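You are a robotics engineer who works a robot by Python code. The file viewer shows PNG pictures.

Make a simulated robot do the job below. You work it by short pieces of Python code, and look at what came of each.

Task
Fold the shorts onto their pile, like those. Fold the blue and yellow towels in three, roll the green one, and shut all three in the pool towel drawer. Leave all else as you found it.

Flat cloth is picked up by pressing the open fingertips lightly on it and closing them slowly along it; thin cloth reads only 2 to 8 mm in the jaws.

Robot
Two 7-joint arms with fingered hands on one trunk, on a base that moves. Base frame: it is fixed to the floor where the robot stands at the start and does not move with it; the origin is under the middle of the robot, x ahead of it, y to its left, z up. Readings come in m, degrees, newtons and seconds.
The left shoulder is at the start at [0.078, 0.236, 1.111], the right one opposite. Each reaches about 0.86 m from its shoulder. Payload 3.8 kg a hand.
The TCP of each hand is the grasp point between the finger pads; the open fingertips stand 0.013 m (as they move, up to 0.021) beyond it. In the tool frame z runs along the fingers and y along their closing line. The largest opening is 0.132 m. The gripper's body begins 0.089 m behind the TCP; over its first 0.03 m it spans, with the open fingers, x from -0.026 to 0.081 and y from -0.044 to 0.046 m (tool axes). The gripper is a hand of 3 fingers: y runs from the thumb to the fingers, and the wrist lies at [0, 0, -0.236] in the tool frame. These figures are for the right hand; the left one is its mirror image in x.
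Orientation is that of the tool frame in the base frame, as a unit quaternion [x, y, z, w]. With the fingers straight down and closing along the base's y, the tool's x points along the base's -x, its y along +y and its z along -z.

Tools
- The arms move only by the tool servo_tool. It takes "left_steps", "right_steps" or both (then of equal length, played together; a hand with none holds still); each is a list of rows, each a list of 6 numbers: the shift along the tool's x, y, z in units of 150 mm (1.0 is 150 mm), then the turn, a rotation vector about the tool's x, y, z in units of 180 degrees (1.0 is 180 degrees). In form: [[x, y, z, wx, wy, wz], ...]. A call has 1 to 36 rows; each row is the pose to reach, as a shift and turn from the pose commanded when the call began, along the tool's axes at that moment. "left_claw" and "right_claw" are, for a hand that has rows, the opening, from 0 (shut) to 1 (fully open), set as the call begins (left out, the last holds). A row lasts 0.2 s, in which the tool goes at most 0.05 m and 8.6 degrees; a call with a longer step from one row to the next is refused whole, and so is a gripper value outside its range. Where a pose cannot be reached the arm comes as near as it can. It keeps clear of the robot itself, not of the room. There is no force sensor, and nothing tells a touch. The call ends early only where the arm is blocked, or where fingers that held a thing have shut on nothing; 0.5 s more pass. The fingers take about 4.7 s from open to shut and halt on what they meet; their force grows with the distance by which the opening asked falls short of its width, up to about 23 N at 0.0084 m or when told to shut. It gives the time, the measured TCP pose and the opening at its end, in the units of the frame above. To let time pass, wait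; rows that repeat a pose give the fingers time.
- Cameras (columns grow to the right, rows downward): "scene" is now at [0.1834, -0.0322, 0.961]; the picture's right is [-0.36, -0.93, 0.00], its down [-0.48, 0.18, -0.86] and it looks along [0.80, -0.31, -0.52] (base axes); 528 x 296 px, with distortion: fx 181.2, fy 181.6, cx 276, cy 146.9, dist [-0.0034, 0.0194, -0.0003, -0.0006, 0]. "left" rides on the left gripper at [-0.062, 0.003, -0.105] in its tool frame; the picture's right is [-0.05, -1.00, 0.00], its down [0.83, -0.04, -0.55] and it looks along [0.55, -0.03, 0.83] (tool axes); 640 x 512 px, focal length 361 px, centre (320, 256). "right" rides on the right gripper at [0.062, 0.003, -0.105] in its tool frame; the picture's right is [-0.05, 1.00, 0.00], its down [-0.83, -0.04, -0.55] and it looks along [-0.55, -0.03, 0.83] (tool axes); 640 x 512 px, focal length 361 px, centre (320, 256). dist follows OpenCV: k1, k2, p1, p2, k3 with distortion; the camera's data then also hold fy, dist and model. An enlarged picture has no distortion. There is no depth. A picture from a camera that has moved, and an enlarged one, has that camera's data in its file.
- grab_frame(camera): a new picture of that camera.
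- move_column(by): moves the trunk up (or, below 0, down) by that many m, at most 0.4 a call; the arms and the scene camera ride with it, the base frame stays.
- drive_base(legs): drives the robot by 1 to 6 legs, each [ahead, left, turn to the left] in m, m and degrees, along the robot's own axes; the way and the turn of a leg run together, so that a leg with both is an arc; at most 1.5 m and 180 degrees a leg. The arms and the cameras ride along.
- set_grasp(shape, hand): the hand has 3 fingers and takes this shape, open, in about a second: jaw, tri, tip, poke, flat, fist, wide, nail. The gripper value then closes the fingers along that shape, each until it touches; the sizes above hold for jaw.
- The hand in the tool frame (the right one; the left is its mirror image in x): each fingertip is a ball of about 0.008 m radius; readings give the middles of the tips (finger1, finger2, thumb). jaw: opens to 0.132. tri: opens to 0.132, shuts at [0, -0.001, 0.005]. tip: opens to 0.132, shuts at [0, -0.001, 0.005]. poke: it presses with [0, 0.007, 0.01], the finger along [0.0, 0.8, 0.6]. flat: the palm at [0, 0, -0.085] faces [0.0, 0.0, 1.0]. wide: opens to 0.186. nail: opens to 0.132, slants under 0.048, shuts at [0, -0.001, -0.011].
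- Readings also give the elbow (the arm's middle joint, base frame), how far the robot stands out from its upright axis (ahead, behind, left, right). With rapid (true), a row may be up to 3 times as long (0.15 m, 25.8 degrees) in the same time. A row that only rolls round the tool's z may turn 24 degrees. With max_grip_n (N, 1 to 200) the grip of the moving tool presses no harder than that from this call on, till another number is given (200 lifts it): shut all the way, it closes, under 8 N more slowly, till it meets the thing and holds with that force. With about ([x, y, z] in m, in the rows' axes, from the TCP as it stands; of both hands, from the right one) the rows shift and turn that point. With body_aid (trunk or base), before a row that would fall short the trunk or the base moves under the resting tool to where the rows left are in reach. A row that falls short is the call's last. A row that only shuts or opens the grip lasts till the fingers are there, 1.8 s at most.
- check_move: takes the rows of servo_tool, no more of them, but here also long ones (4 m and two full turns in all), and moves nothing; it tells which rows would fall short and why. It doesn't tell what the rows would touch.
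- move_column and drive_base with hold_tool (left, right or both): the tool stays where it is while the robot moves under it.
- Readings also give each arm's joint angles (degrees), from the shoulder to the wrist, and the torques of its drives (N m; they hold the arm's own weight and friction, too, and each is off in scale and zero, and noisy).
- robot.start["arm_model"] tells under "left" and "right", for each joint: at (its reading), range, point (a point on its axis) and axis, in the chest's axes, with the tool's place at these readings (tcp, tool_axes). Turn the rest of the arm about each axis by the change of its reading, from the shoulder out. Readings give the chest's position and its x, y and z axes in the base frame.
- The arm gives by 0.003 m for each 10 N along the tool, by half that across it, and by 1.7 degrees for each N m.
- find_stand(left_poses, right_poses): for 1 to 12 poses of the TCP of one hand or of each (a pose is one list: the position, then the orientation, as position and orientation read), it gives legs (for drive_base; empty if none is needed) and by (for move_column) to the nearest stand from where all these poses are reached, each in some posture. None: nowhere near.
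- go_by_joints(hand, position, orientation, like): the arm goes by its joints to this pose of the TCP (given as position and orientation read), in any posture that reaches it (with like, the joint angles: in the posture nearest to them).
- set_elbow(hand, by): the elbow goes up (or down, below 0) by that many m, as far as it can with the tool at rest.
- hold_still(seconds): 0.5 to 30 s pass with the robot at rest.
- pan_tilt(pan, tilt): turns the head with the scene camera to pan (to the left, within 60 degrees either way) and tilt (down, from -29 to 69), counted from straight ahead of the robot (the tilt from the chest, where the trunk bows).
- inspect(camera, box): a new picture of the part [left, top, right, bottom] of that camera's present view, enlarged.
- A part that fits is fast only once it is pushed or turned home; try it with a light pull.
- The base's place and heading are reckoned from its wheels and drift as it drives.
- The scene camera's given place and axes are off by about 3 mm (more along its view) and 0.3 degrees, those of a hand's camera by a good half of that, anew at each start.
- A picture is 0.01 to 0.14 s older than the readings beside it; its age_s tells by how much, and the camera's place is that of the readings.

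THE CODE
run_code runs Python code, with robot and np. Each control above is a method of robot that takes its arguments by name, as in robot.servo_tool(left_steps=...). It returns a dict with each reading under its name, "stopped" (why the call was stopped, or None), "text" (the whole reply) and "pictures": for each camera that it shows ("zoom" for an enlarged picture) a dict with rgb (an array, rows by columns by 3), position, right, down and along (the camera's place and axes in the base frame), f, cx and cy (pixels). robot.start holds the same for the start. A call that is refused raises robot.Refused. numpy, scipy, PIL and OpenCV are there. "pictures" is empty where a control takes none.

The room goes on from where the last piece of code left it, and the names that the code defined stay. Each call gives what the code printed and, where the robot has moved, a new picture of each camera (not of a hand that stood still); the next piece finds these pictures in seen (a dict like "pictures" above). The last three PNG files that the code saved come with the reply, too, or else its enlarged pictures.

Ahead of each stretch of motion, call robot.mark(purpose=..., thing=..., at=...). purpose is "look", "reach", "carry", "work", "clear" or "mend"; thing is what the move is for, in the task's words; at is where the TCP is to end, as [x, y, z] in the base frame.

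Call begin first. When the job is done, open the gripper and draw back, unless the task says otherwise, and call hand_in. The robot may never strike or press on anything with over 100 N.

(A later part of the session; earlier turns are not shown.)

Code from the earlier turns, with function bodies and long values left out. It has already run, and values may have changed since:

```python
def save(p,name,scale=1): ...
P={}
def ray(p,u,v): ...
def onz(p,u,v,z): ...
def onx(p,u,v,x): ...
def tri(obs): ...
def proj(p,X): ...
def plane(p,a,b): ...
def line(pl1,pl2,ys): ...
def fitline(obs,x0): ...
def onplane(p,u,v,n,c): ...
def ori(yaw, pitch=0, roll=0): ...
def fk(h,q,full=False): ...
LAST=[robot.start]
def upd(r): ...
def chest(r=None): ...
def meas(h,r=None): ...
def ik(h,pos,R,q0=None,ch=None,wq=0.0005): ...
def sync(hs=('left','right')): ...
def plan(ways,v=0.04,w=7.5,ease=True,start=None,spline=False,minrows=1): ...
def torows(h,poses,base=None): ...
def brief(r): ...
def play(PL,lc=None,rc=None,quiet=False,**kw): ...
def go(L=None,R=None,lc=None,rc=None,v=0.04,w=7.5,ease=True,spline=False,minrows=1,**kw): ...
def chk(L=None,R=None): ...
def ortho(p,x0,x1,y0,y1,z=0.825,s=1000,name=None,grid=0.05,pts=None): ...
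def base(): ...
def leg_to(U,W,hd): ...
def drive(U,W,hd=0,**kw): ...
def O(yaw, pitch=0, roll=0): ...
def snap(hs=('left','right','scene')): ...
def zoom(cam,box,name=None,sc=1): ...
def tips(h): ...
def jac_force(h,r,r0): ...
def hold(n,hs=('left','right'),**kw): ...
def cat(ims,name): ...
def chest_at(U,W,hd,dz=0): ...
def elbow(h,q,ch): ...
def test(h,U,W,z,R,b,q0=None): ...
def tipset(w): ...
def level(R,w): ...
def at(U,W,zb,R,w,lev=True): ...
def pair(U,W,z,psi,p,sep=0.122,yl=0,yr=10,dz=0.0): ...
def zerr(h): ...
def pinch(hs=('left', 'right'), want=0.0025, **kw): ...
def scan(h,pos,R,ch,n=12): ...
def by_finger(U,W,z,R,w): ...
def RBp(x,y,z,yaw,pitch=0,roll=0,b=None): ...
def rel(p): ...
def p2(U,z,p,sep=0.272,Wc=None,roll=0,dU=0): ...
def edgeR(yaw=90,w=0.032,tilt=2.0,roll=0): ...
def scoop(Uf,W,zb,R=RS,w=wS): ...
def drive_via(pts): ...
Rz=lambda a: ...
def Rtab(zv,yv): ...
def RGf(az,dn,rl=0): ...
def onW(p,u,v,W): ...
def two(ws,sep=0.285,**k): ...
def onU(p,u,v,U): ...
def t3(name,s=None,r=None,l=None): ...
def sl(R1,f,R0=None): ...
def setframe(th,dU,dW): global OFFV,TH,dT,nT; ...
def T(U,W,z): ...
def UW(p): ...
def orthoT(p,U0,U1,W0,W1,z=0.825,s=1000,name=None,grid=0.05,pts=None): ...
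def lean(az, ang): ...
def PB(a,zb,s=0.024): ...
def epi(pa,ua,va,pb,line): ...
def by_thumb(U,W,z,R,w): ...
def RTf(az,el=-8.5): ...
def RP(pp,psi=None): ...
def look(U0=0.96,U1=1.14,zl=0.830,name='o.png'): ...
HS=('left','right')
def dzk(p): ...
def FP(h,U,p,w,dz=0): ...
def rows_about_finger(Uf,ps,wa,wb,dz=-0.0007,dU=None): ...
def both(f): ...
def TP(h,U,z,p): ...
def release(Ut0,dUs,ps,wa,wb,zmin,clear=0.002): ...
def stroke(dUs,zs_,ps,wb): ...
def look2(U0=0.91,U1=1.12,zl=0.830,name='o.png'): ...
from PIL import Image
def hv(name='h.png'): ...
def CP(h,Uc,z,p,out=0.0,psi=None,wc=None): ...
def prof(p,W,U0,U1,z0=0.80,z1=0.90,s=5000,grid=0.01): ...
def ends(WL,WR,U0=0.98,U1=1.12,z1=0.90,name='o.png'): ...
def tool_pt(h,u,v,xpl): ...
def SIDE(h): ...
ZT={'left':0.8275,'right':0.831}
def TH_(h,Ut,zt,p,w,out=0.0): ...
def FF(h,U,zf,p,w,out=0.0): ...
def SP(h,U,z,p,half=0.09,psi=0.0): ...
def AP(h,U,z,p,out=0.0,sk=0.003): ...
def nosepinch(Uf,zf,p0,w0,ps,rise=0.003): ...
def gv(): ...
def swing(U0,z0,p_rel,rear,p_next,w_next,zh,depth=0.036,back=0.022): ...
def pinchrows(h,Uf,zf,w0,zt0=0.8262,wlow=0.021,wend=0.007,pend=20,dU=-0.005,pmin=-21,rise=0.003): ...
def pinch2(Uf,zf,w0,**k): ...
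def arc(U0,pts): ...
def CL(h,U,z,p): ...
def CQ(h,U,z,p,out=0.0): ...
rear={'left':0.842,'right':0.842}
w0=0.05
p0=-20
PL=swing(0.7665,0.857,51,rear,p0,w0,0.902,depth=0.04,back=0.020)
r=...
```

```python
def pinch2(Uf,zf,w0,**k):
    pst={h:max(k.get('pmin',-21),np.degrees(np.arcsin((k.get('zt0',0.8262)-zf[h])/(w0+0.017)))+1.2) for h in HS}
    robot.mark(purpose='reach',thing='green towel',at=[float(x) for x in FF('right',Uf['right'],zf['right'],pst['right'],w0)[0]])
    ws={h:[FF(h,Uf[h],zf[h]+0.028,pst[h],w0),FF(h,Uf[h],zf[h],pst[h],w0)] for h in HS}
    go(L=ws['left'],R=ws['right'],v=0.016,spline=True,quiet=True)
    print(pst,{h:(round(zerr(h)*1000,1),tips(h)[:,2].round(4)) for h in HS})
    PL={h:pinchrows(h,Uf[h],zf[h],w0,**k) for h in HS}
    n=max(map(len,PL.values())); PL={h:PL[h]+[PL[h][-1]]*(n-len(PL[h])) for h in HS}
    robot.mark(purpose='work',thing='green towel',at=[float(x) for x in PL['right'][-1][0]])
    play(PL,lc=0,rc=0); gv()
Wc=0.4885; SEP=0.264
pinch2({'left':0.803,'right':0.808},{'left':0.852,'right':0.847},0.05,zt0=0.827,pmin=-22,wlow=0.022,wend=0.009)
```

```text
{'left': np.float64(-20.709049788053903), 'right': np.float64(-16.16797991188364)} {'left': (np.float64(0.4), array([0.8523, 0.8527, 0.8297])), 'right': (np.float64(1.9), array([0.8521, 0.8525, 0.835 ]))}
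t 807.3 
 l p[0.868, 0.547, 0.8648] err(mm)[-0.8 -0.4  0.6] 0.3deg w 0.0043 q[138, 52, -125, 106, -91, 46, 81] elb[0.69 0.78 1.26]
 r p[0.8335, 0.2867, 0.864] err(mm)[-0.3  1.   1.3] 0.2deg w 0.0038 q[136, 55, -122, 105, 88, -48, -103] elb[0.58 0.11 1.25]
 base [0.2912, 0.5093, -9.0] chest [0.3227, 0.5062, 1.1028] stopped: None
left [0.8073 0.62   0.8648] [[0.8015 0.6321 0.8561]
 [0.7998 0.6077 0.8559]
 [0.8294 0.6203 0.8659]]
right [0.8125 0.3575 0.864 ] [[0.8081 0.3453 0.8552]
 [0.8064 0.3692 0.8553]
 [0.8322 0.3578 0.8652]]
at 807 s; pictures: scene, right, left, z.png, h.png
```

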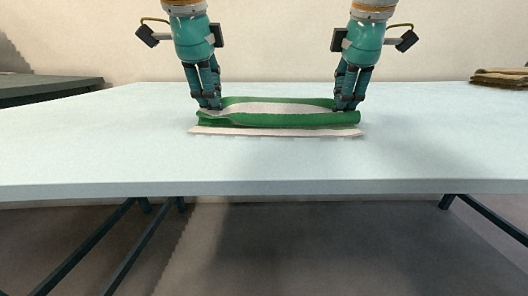

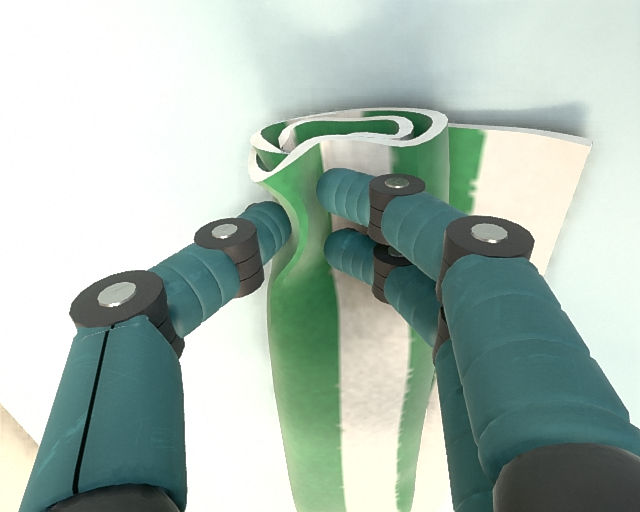

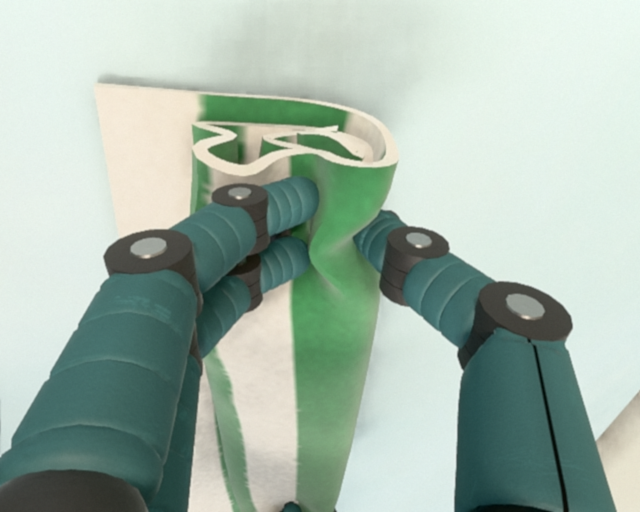

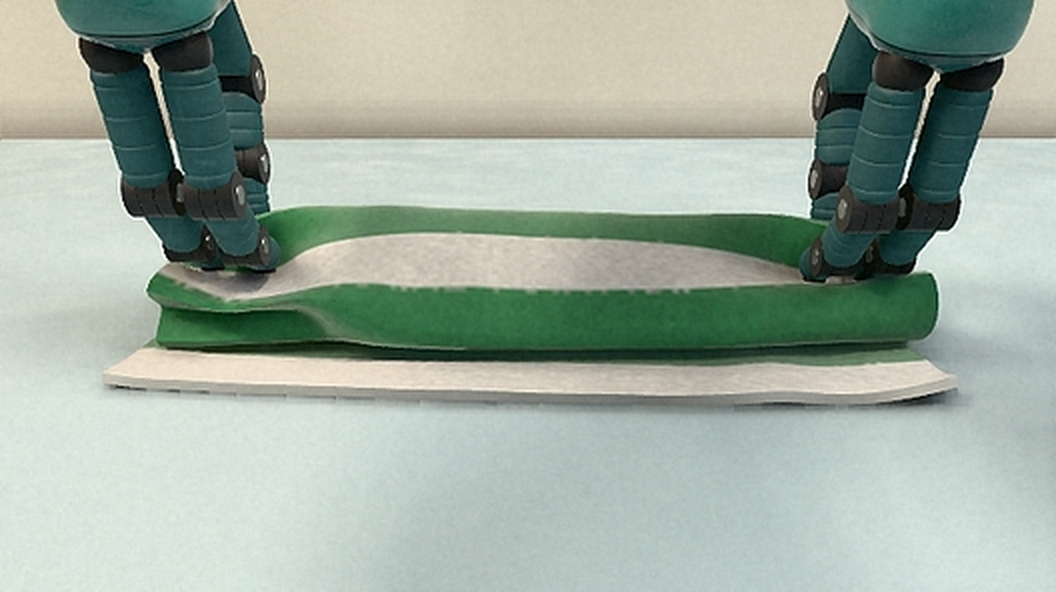

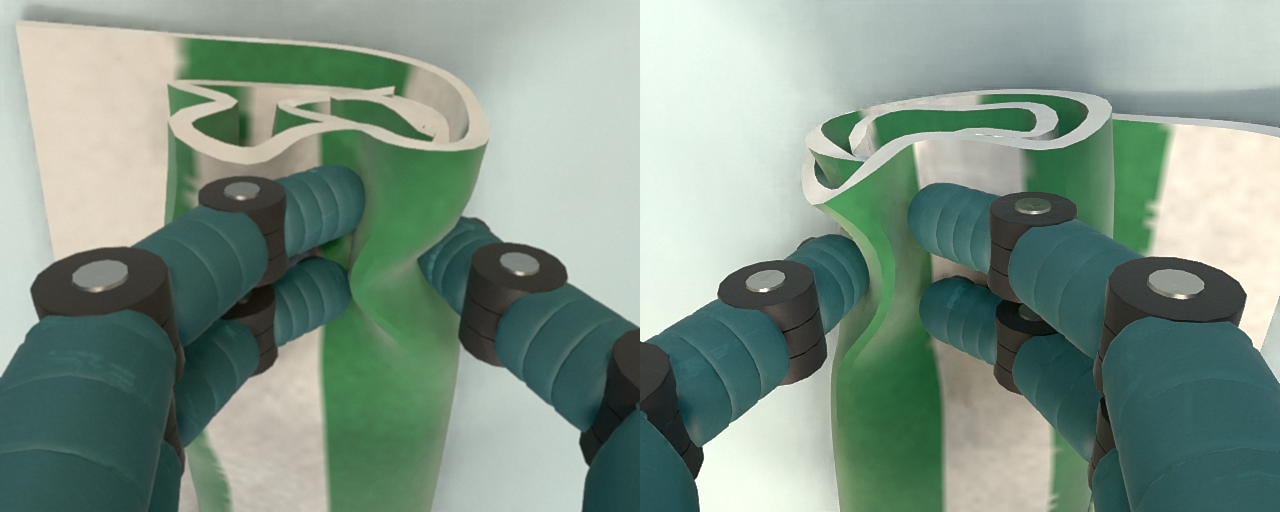

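```python
arc(0.81,[(-0.008,0.879,27),(-0.028,0.888,35),(-0.054,0.883,42),(-0.079,0.871,46),(-0.099,0.857,48)])
```

```text
every row is in reach
left fingertips at the last pose, as now bent (base frame): [[0.774, 0.574, 0.846], [0.769, 0.55, 0.845], [0.791, 0.559, 0.868]]
right fingertips at the last pose, as now bent (base frame): [[0.732, 0.289, 0.851], [0.734, 0.313, 0.85], [0.751, 0.298, 0.871]]
t 809.9 
 l p[0.7731, 0.5617, 0.8571] err(mm)[ 0.2 -0.4  0.1] 0.2deg w 0.0043 q[131, 50, -125, 142, -150, 80, 138] elb[0.71 0.78 1.22]
 r p[0.7323, 0.3017, 0.8604] err(mm)[-0.7  0.6  0.4] 0.4deg w 0.0009 q[131, 54, -125, 143, 28, -78, -44] elb[0.59 0.11 1.22]
 base [0.2912, 0.5093, -9.0] chest [0.3237, 0.506, 1.1012] stopped: None
left [0.7112 0.6202 0.8571] [[0.7121 0.6321 0.8489]
 [0.7113 0.6087 0.8505]
 [0.7256 0.6199 0.8653]]
right [0.7102 0.357  0.8604] [[0.7131 0.3455 0.8548]
 [0.7109 0.3687 0.8546]
 [0.7264 0.3565 0.8702]]
at 810 s; pictures: scene, right, left, z.png, h.png
```

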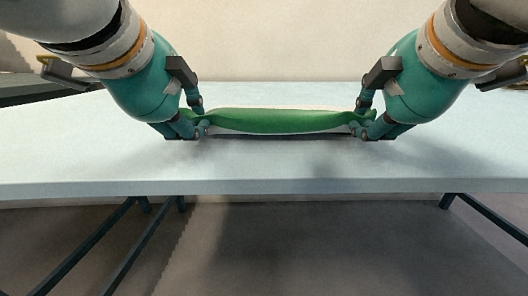

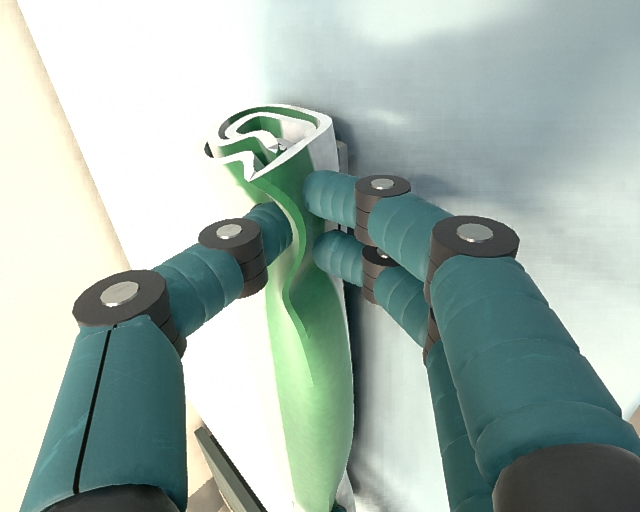

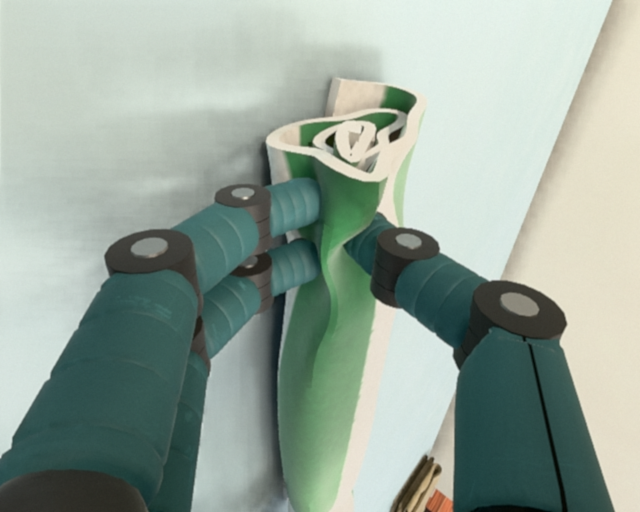

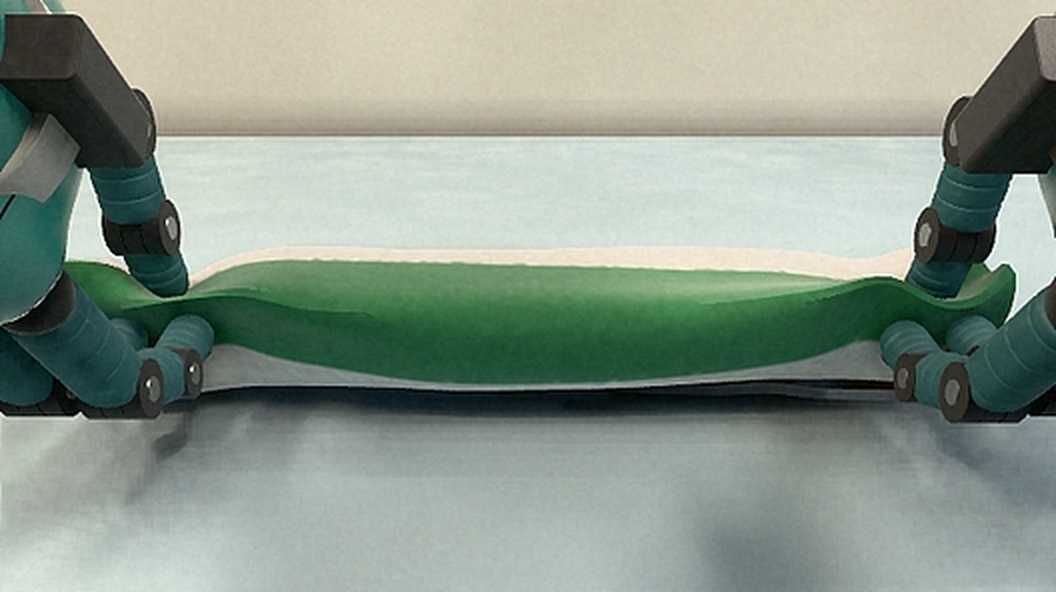

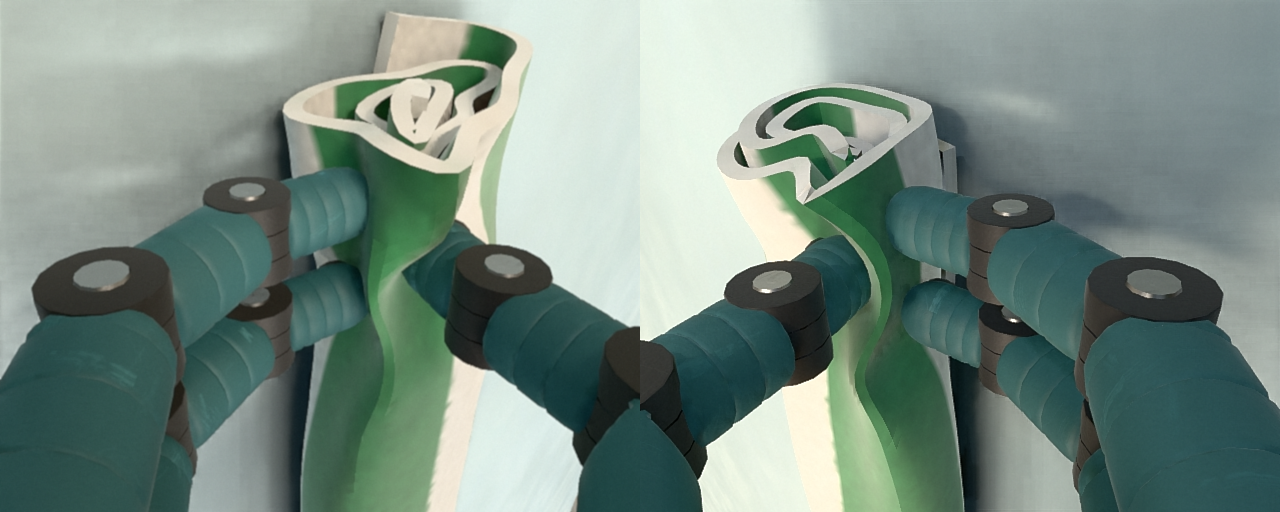

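```python
w0=0.104; U0=0.711; z0=0.857; pr=48
rows=[(U0-0.001,z0+0.001,pr-1),(U0-0.005,z0+0.003,pr-4),(U0-0.011,z0+0.006,pr-8),(U0-0.018,z0+0.012,pr-14)]
first={h:[AP(h,*r,sk=0) for r in rows] for h in HS}
def QP(h,U,z,p,half=0.10,sk=0.0): return (T(U+sk*SIDE(h),Wc+SIDE(h)*half,z+ZT[h]-ZT['left']),RP(p))
ws={h:[AP(h,U0-0.018,z0+0.038,pr-27,sk=0),QP(h,0.72,0.912,6,half=0.115),QP(h,0.742,0.905,-5)] for h in HS}
rest=plan(ws,v=0.014,w=5,start={h:first[h][-1] for h in HS},spline=True)
PL={h:first[h]+rest[h] for h in HS}; print(len(PL['left']))
r=chk(L=PL['left'],R=PL['right'])
if 'every row' in r['text']:
    robot.mark(purpose='reach',thing='green towel',at=[float(x) for x in PL['right'][-1][0]])
    play(PL,lc=w0/0.132,rc=w0/0.132)
    hv(); zoom('scene',[175,80,385,180],'z.png',2); look2(0.65,0.85,zl=0.843)
```

```text
14
every row is in reach
left fingertips at the last pose, as now bent (base frame): [[0.794, 0.538, 0.899], [0.791, 0.515, 0.901], [0.814, 0.523, 0.899]]
right fingertips at the last pose, as now bent (base frame): [[0.764, 0.317, 0.904], [0.766, 0.341, 0.904], [0.786, 0.325, 0.902]]
t 813.2 
 l p[0.798, 0.525, 0.9051] err(mm)[-0.7 -0.7  0.1] 0.1deg w 0.1047 q[136, 51, -112, 95, -59, 69, 59] elb[0.7  0.77 1.25]
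 r p[0.7678, 0.3288, 0.9092] err(mm)[-0.7  0.8  0.7] 0.2deg w 0.1044 q[137, 52, -114, 95, 122, -68, -123] elb[0.59 0.13 1.25]
 base [0.2912, 0.5093, -9.0] chest [0.3231, 0.5058, 1.1017] stopped: None
at 813 s; pictures: scene, right, left, h.png, z.png, o.png
```

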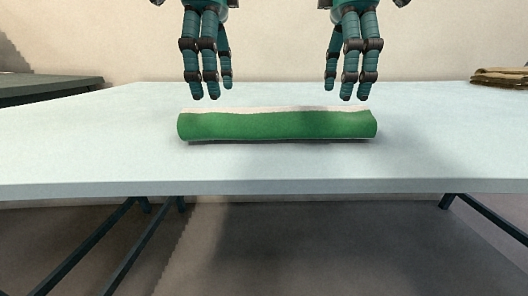

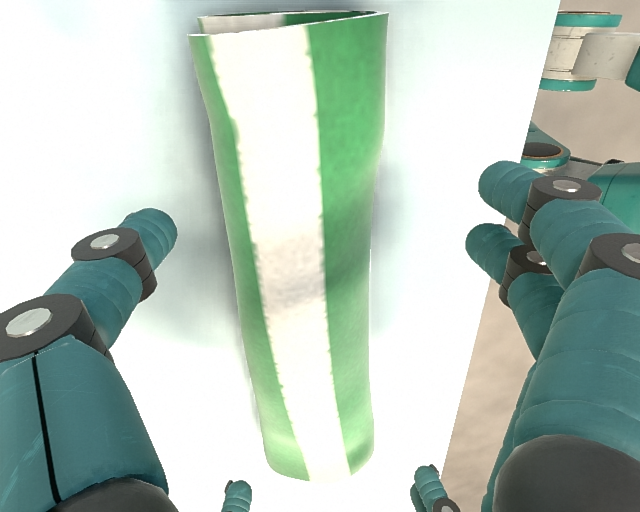

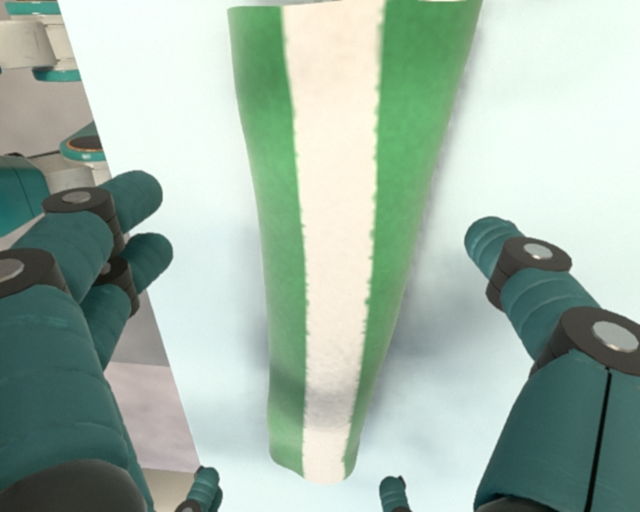

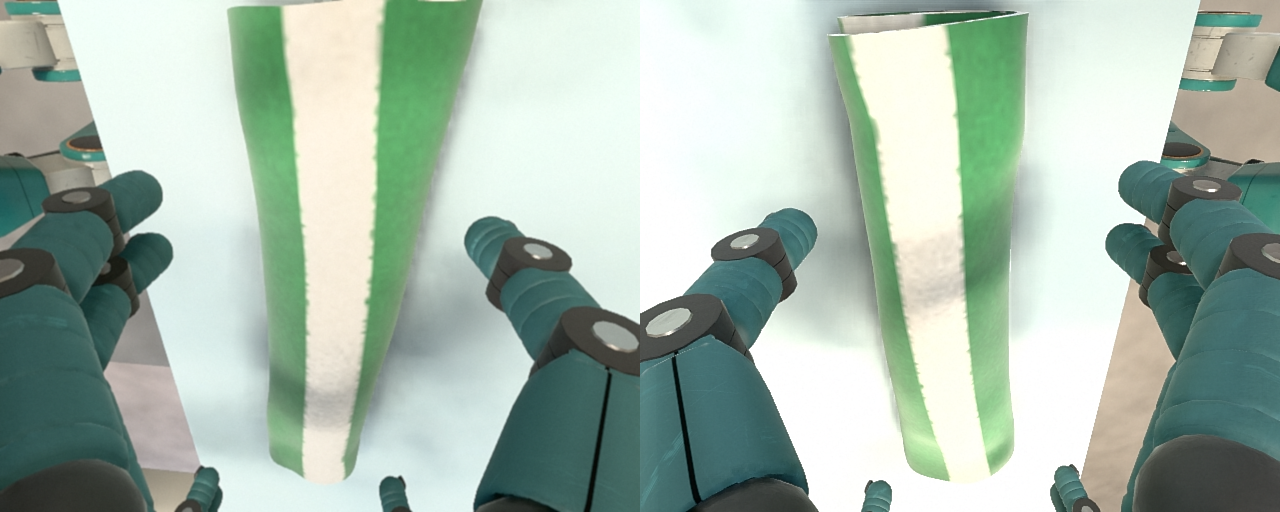

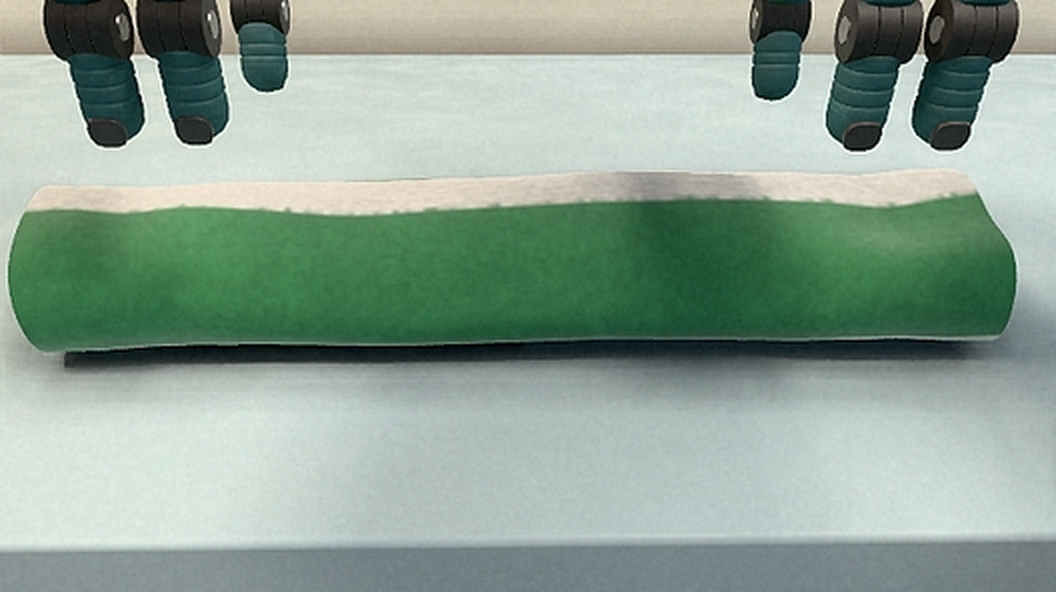

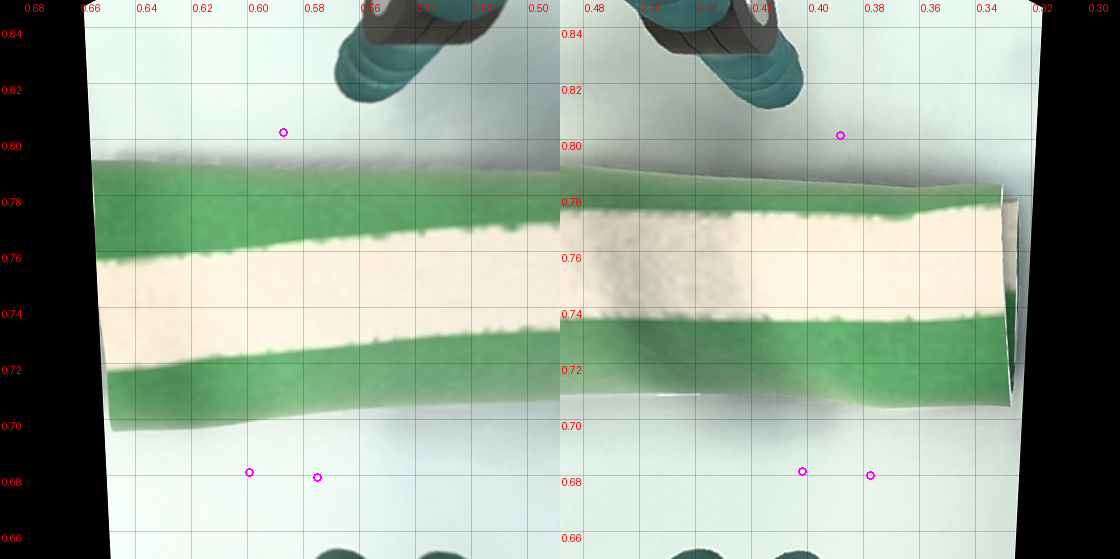

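```python
Wc=0.494
ws={h:[QP(h,0.746,0.88,2,half=0.096),QP(h,0.746,0.8455,4,half=0.096)] for h in HS}
robot.mark(purpose='reach',thing='green towel',at=[float(x) for x in ws['right'][-1][0]])
go(L=ws['left'],R=ws['right'],v=0.02,spline=True,quiet=True)
print({h:(round(zerr(h)*1000,1),tips(h)[:,2].round(4)) for h in HS})
n=17; dz=0.010*np.clip((np.arange(n)-7)/9,0,1)**1.3
robot.mark(purpose='carry',thing='green towel',at=[float(x) for x in T(0.32,-0.42,0.72)])
play({h:[QP(h,0.746,0.8455+d,4,half=0.096) for d in dz] for h in HS},lc=0,rc=0)
print([LAST[0][h+'_grip_width'] for h in HS])
if min(LAST[0][h+'_grip_width'] for h in HS)>0.004:
    ws={h:[QP(h,0.746,0.89,0,half=0.0965),QP(h,0.735,0.955,-8,half=0.0965)] for h in HS}
    go(L=ws['left'],R=ws['right'],v=0.025,spline=True)
hv(); zoom('scene',[150,10,400,190],'z.png',2)
```

```text
{'left': (np.float64(0.3), array([0.8363, 0.8369, 0.8459])), 'right': (np.float64(0.7), array([0.8403, 0.8405, 0.8497]))}
t 823.2 
 l p[0.8021, 0.5264, 0.8559] err(mm)[-0.8 -0.2  0.4] 0.3deg w 0.0180 q[135, 50, -117, 103, -72, 56, 70] elb[0.7  0.77 1.24]
 r p[0.7738, 0.3376, 0.8588] err(mm)[-0.1  0.8 -0.2] 0.3deg w 0.0197 q[136, 50, -119, 103, 109, -55, -112] elb[0.6  0.14 1.25]
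 base [0.2912, 0.5093, -9.0] chest [0.3229, 0.5063, 1.1024] stopped: None
[0.018, 0.0197]
t 824.9 
 l p[0.792, 0.5279, 0.9551] err(mm)[-0.1 -0.9  0.1] 0.4deg w 0.0171 q[140, 52, -110, 92, -53, 76, 56] elb[0.69 0.78 1.27]
 r p[0.7631, 0.3382, 0.958] err(mm)[ 0.2  0.2 -0.5] 0.3deg w 0.0183 q[140, 52, -110, 92, 127, -76, -125] elb[0.58 0.13 1.27]
 base [0.2912, 0.5093, -9.0] chest [0.3233, 0.506, 1.1017] stopped: None
at 825 s; pictures: scene, right, left, h.png, z.png
```

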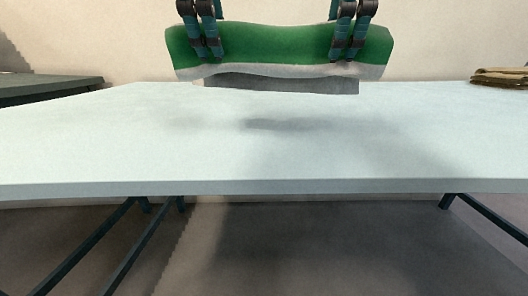

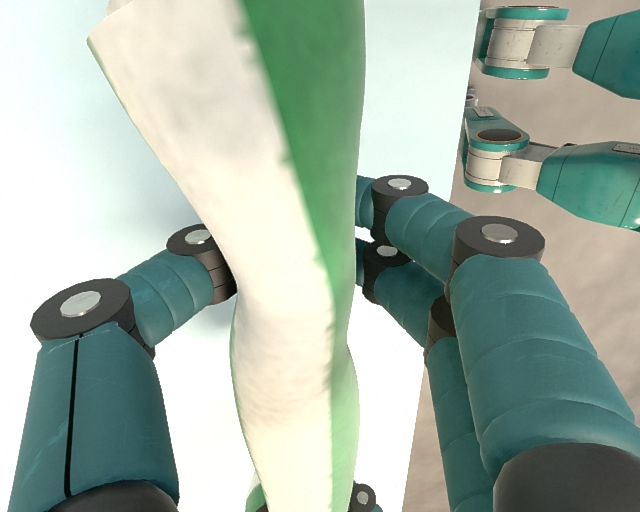

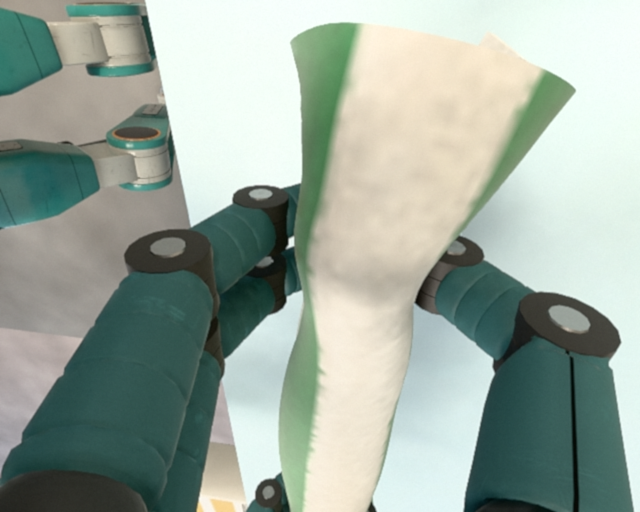

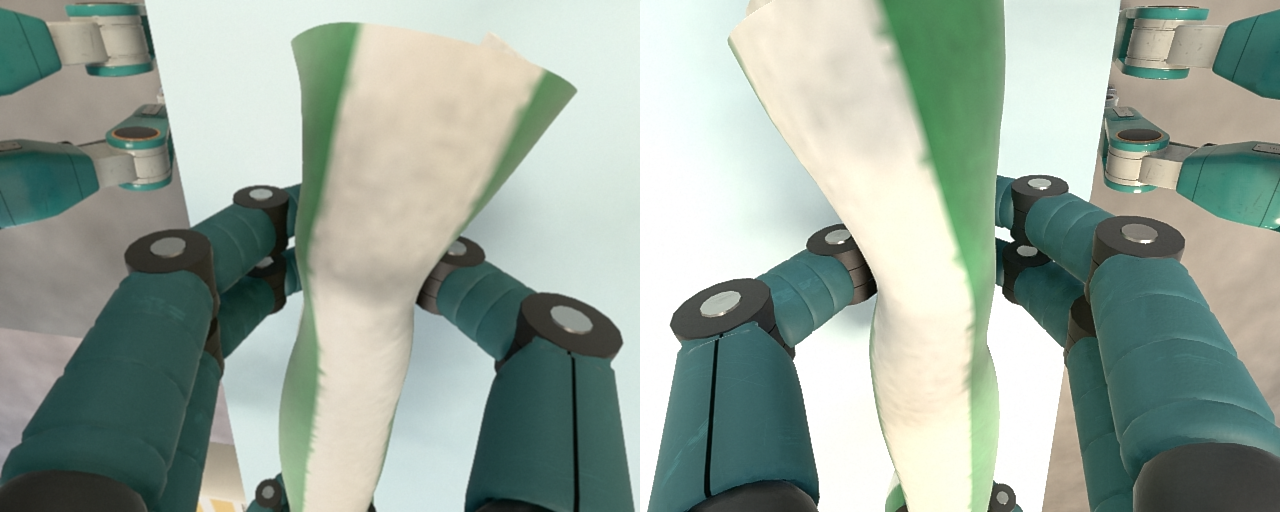

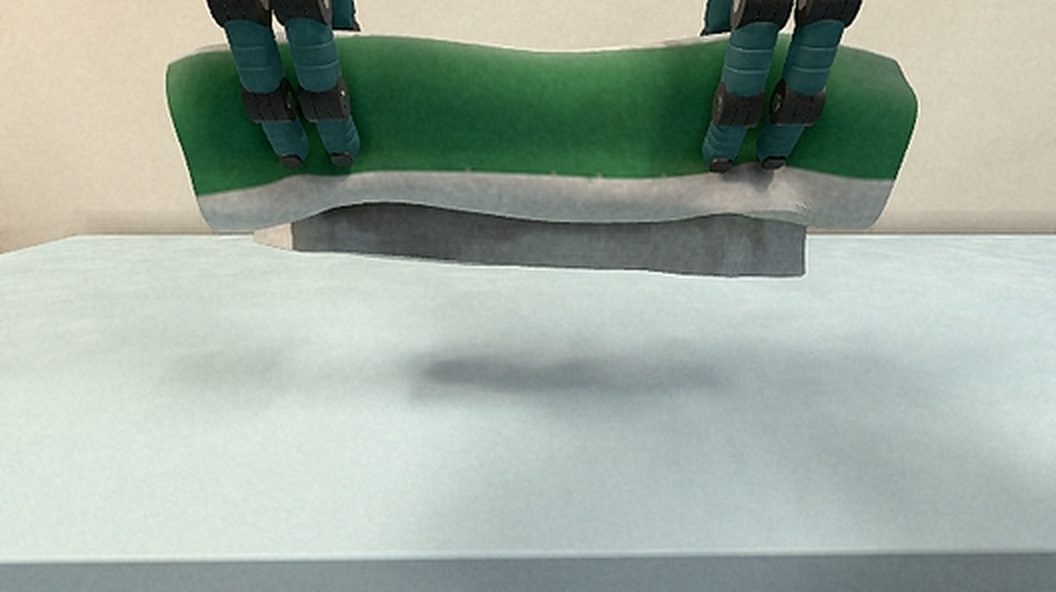

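```python
robot.mark(purpose='carry',thing='green towel',at=[float(x) for x in T(0.335,-0.43,0.73)])
upd(robot.pan_tilt(pan=0,tilt=45))
r=drive_via([(-0.11,0.28,0),(-0.12,-0.335,0)]); brief(r)
snap(); save(P['scene'],'s.png',2)
orthoT(P['scene'],0.15,0.75,-0.70,0.02,z=0.785,s=1300,name='o.png',grid=0.05)
```

```text
took 7.8 now UW [-0.1153 -0.3257] hd 0.3 None
t 834.5 
 l p[0.3137, -0.229, 0.9551] err(mm)[0. 0. 0.] 0.0deg w 0.0162 q[140, 52, -110, 92, -53, 76, 56] elb[0.21 0.02 1.27]
 r p[0.2853, -0.4189, 0.9588] err(mm)[0. 0. 0.] 0.0deg w 0.0183 q[140, 52, -110, 92, 127, -76, -125] elb[ 0.11 -0.62  1.27]
 base [-0.187, -0.2483, -8.4] chest [-0.1549, -0.253, 1.1017] stopped: None
at 835 s; pictures: scene, right, left, s.png, o.png
```

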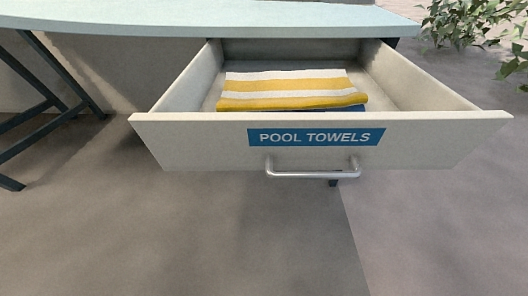

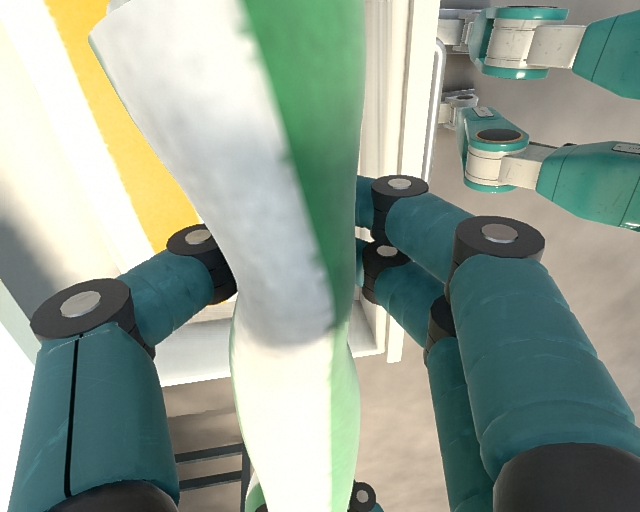

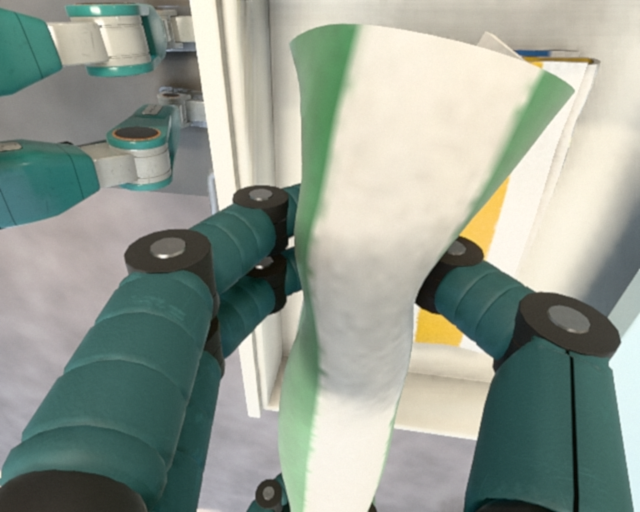

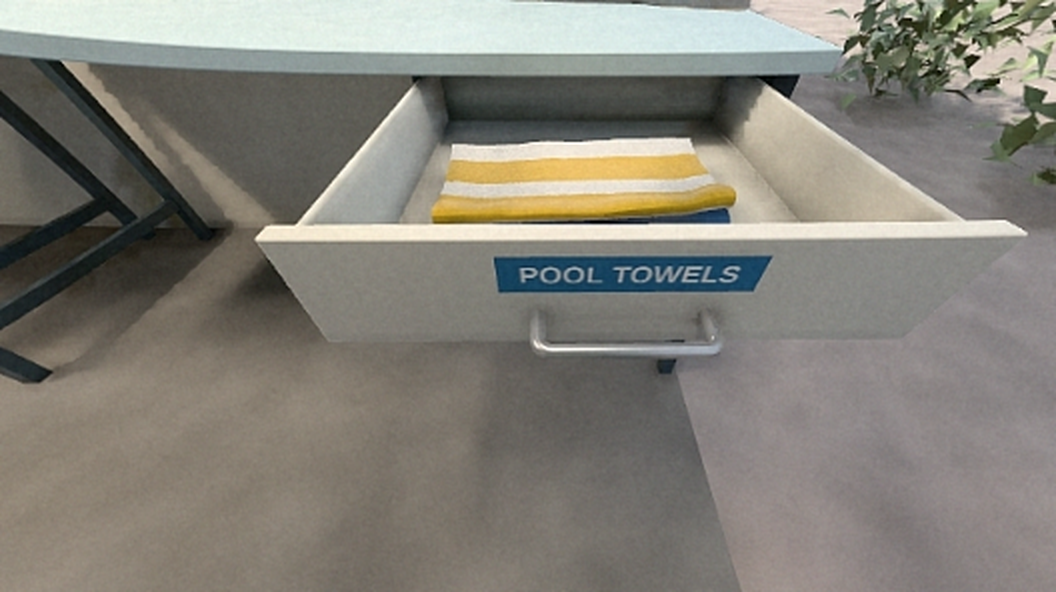

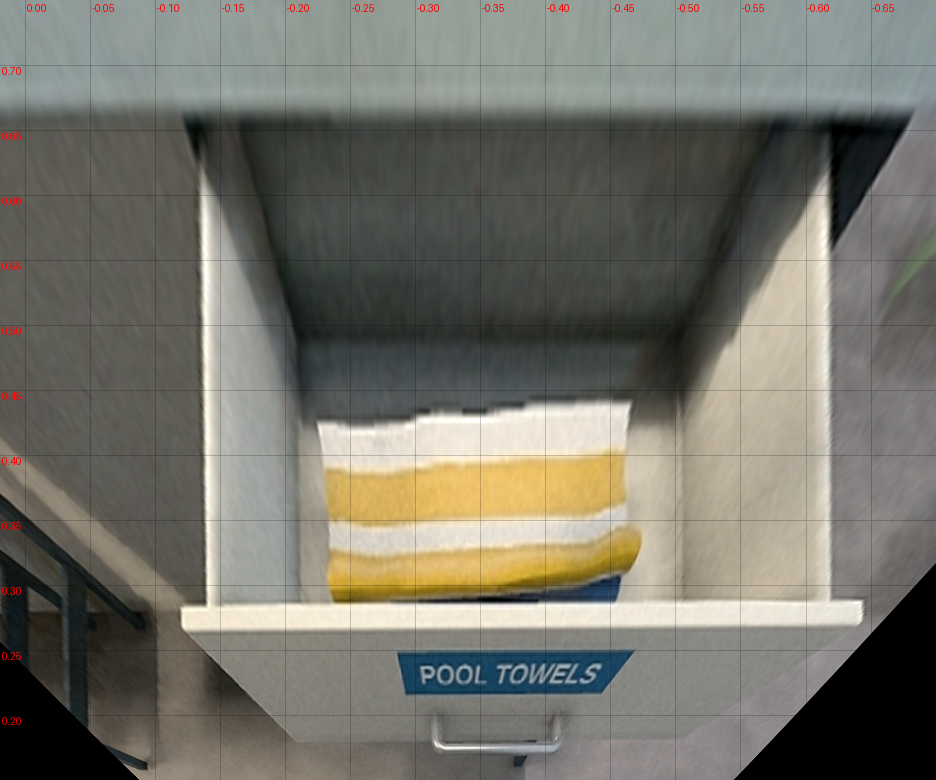

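```python
for h in HS: print(h,UW(meas(h)[0]),UW(P[h]['position']))
print('scene',UW(P['scene']['position']))
zs=zoom('scene',[400,85,528,157],'z.png',2)
zl=zoom('left',[200,300,420,476]); zr=zoom('right',[320,260,460,372])
zl2=zoom('left',[180,0,330,120]); zr2=zoom('right',[340,0,490,120])
Image.fromarray(np.vstack([np.hstack([zl['rgb'],zr['rgb']]),np.hstack([zl2['rgb'],zr2['rgb']])])).save('h.png')
a=orthoT(P['left'],0.20,0.62,-0.66,-0.10,z=0.688,s=1100,grid=0.02)
b=orthoT(P['right'],0.20,0.62,-0.66,-0.10,z=0.688,s=1100,grid=0.02)
cat([a,b],'o.png')
```

```text
left [ 0.3767 -0.2309  0.9551] [ 0.3877 -0.1698  1.0608]
right [ 0.3774 -0.4229  0.9588] [ 0.3893 -0.4846  1.0629]
scene [ 0.064  -0.3235  0.9357]
at 835 s; pictures: z.png, h.png, o.png
```

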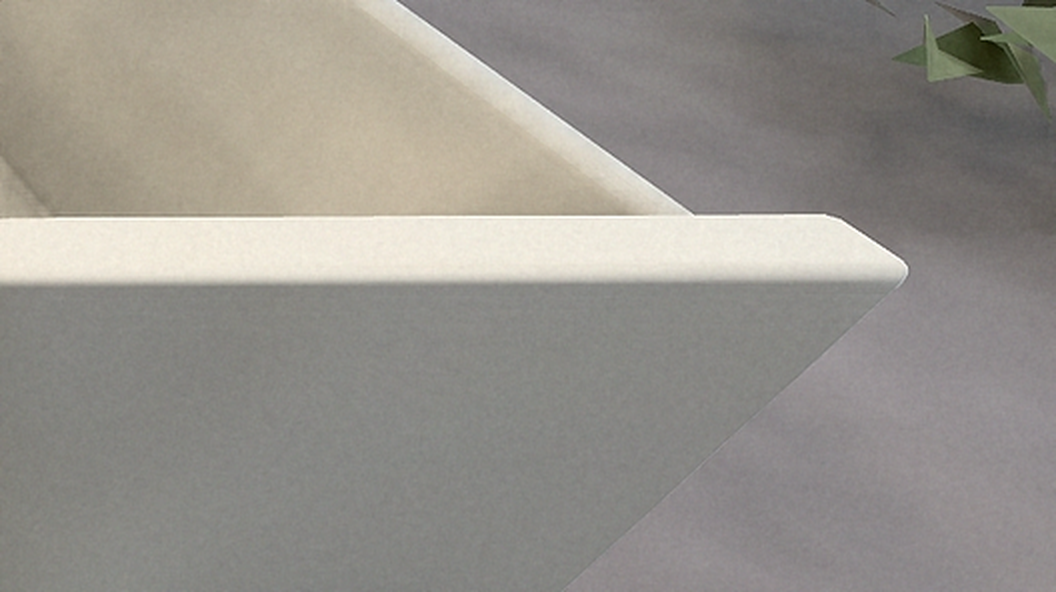

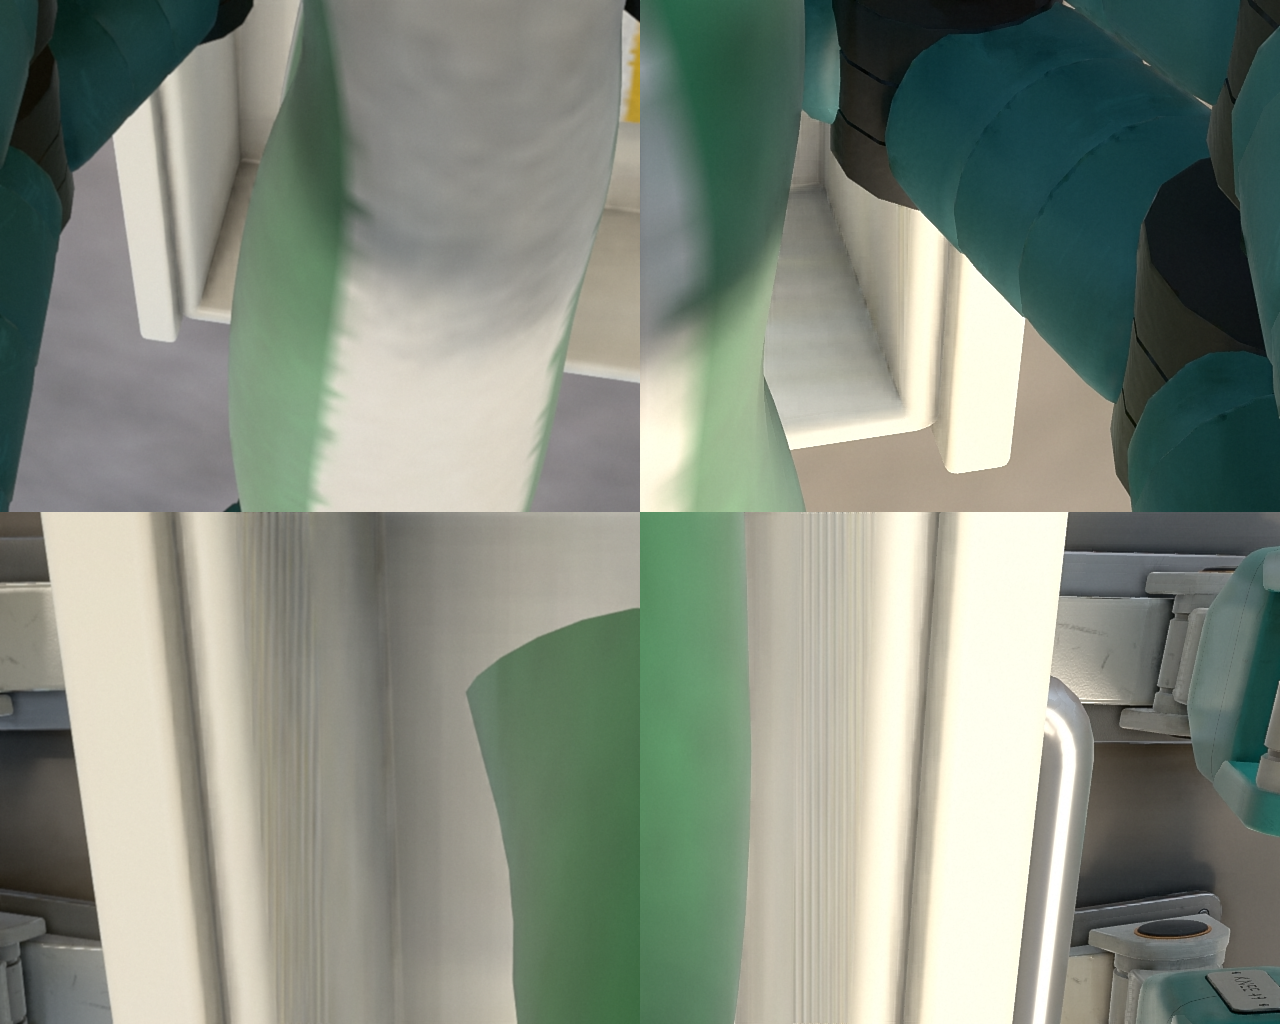

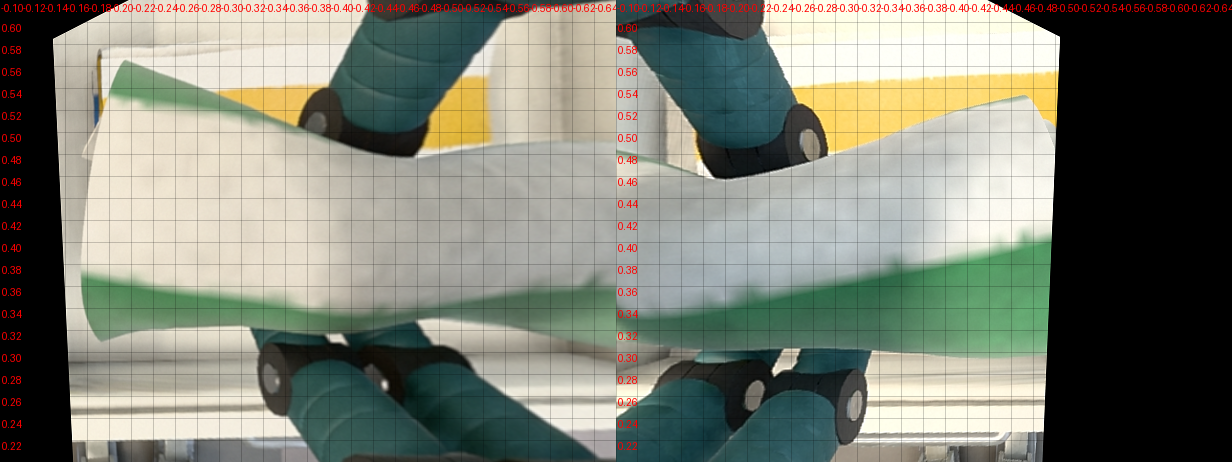

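```python
X,e=tri([(zs,908/2,270/2),(zl,141,338)]); print('panel R outer top',UW(X).round(4),e)
X,e=tri([(zs,830/2,215/2),(zl,177,341)]); print('panel R inner top',UW(X).round(4),e)
zs2=zoom('scene',[100,85,228,157],'z.png',2)
for nm,p,(u,v),z in [('R inner floor corner',zl,(243,161),0.688),('R inner top corner',zl,(200,305),0.780),('L inner floor corner',zr,(822-640,185),0.688),('L inner top corner',zr,(905-640,405),0.780),
    ('L panel inner',zr,(950-640,472),0.785),('L panel outer',zr,(1010-640,464),0.785),
    ('floor line L',zl2,(390,200),0.688),('inner wall top L',zl2,(232,200),0.780),('panel inner L',zl2,(195,200),0.785),('panel outer L',zl2,(72,200),0.785),
    ('inner wall top R',zr2,(885-640,200),0.780),('panel inner R',zr2,(925-640,200),0.785),('panel outer R',zr2,(1046-640,200),0.785)]:
    print(nm,UW(onz(p,u,v,z)).round(4))
zs3=zoom('scene',[200,60,390,125],'z2.png',2)
zl3=zoom('left',[480,20,620,132],'z3.png',1)
```

```text
panel R outer top [ 0.2715 -0.6409  0.7832] [0.002335362429010971, 0.002335362429010892]
panel R inner top [ 0.2886 -0.6421  0.7821] [0.0031654668640291247, 0.003165466864029204]
R inner floor corner [ 0.3008 -0.615   0.688 ]
R inner top corner [ 0.3014 -0.6075  0.78  ]
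L inner floor corner [ 0.2951 -0.1487  0.688 ]
L inner top corner [ 0.2949 -0.1523  0.78  ]
L panel inner [ 0.283  -0.1295  0.785 ]
L panel outer [ 0.2665 -0.1292  0.785 ]
floor line L [ 0.2923 -0.1973  0.688 ]
inner wall top L [ 0.2893 -0.192   0.78  ]
panel inner L [ 0.2848 -0.192   0.785 ]
panel outer L [ 0.2639 -0.1932  0.785 ]
inner wall top R [ 0.2949 -0.4629  0.78  ]
panel inner R [ 0.2898 -0.4629  0.785 ]
panel outer R [ 0.2692 -0.4618  0.785 ]
at 835 s; pictures: z.png, z2.png, z3.png
```

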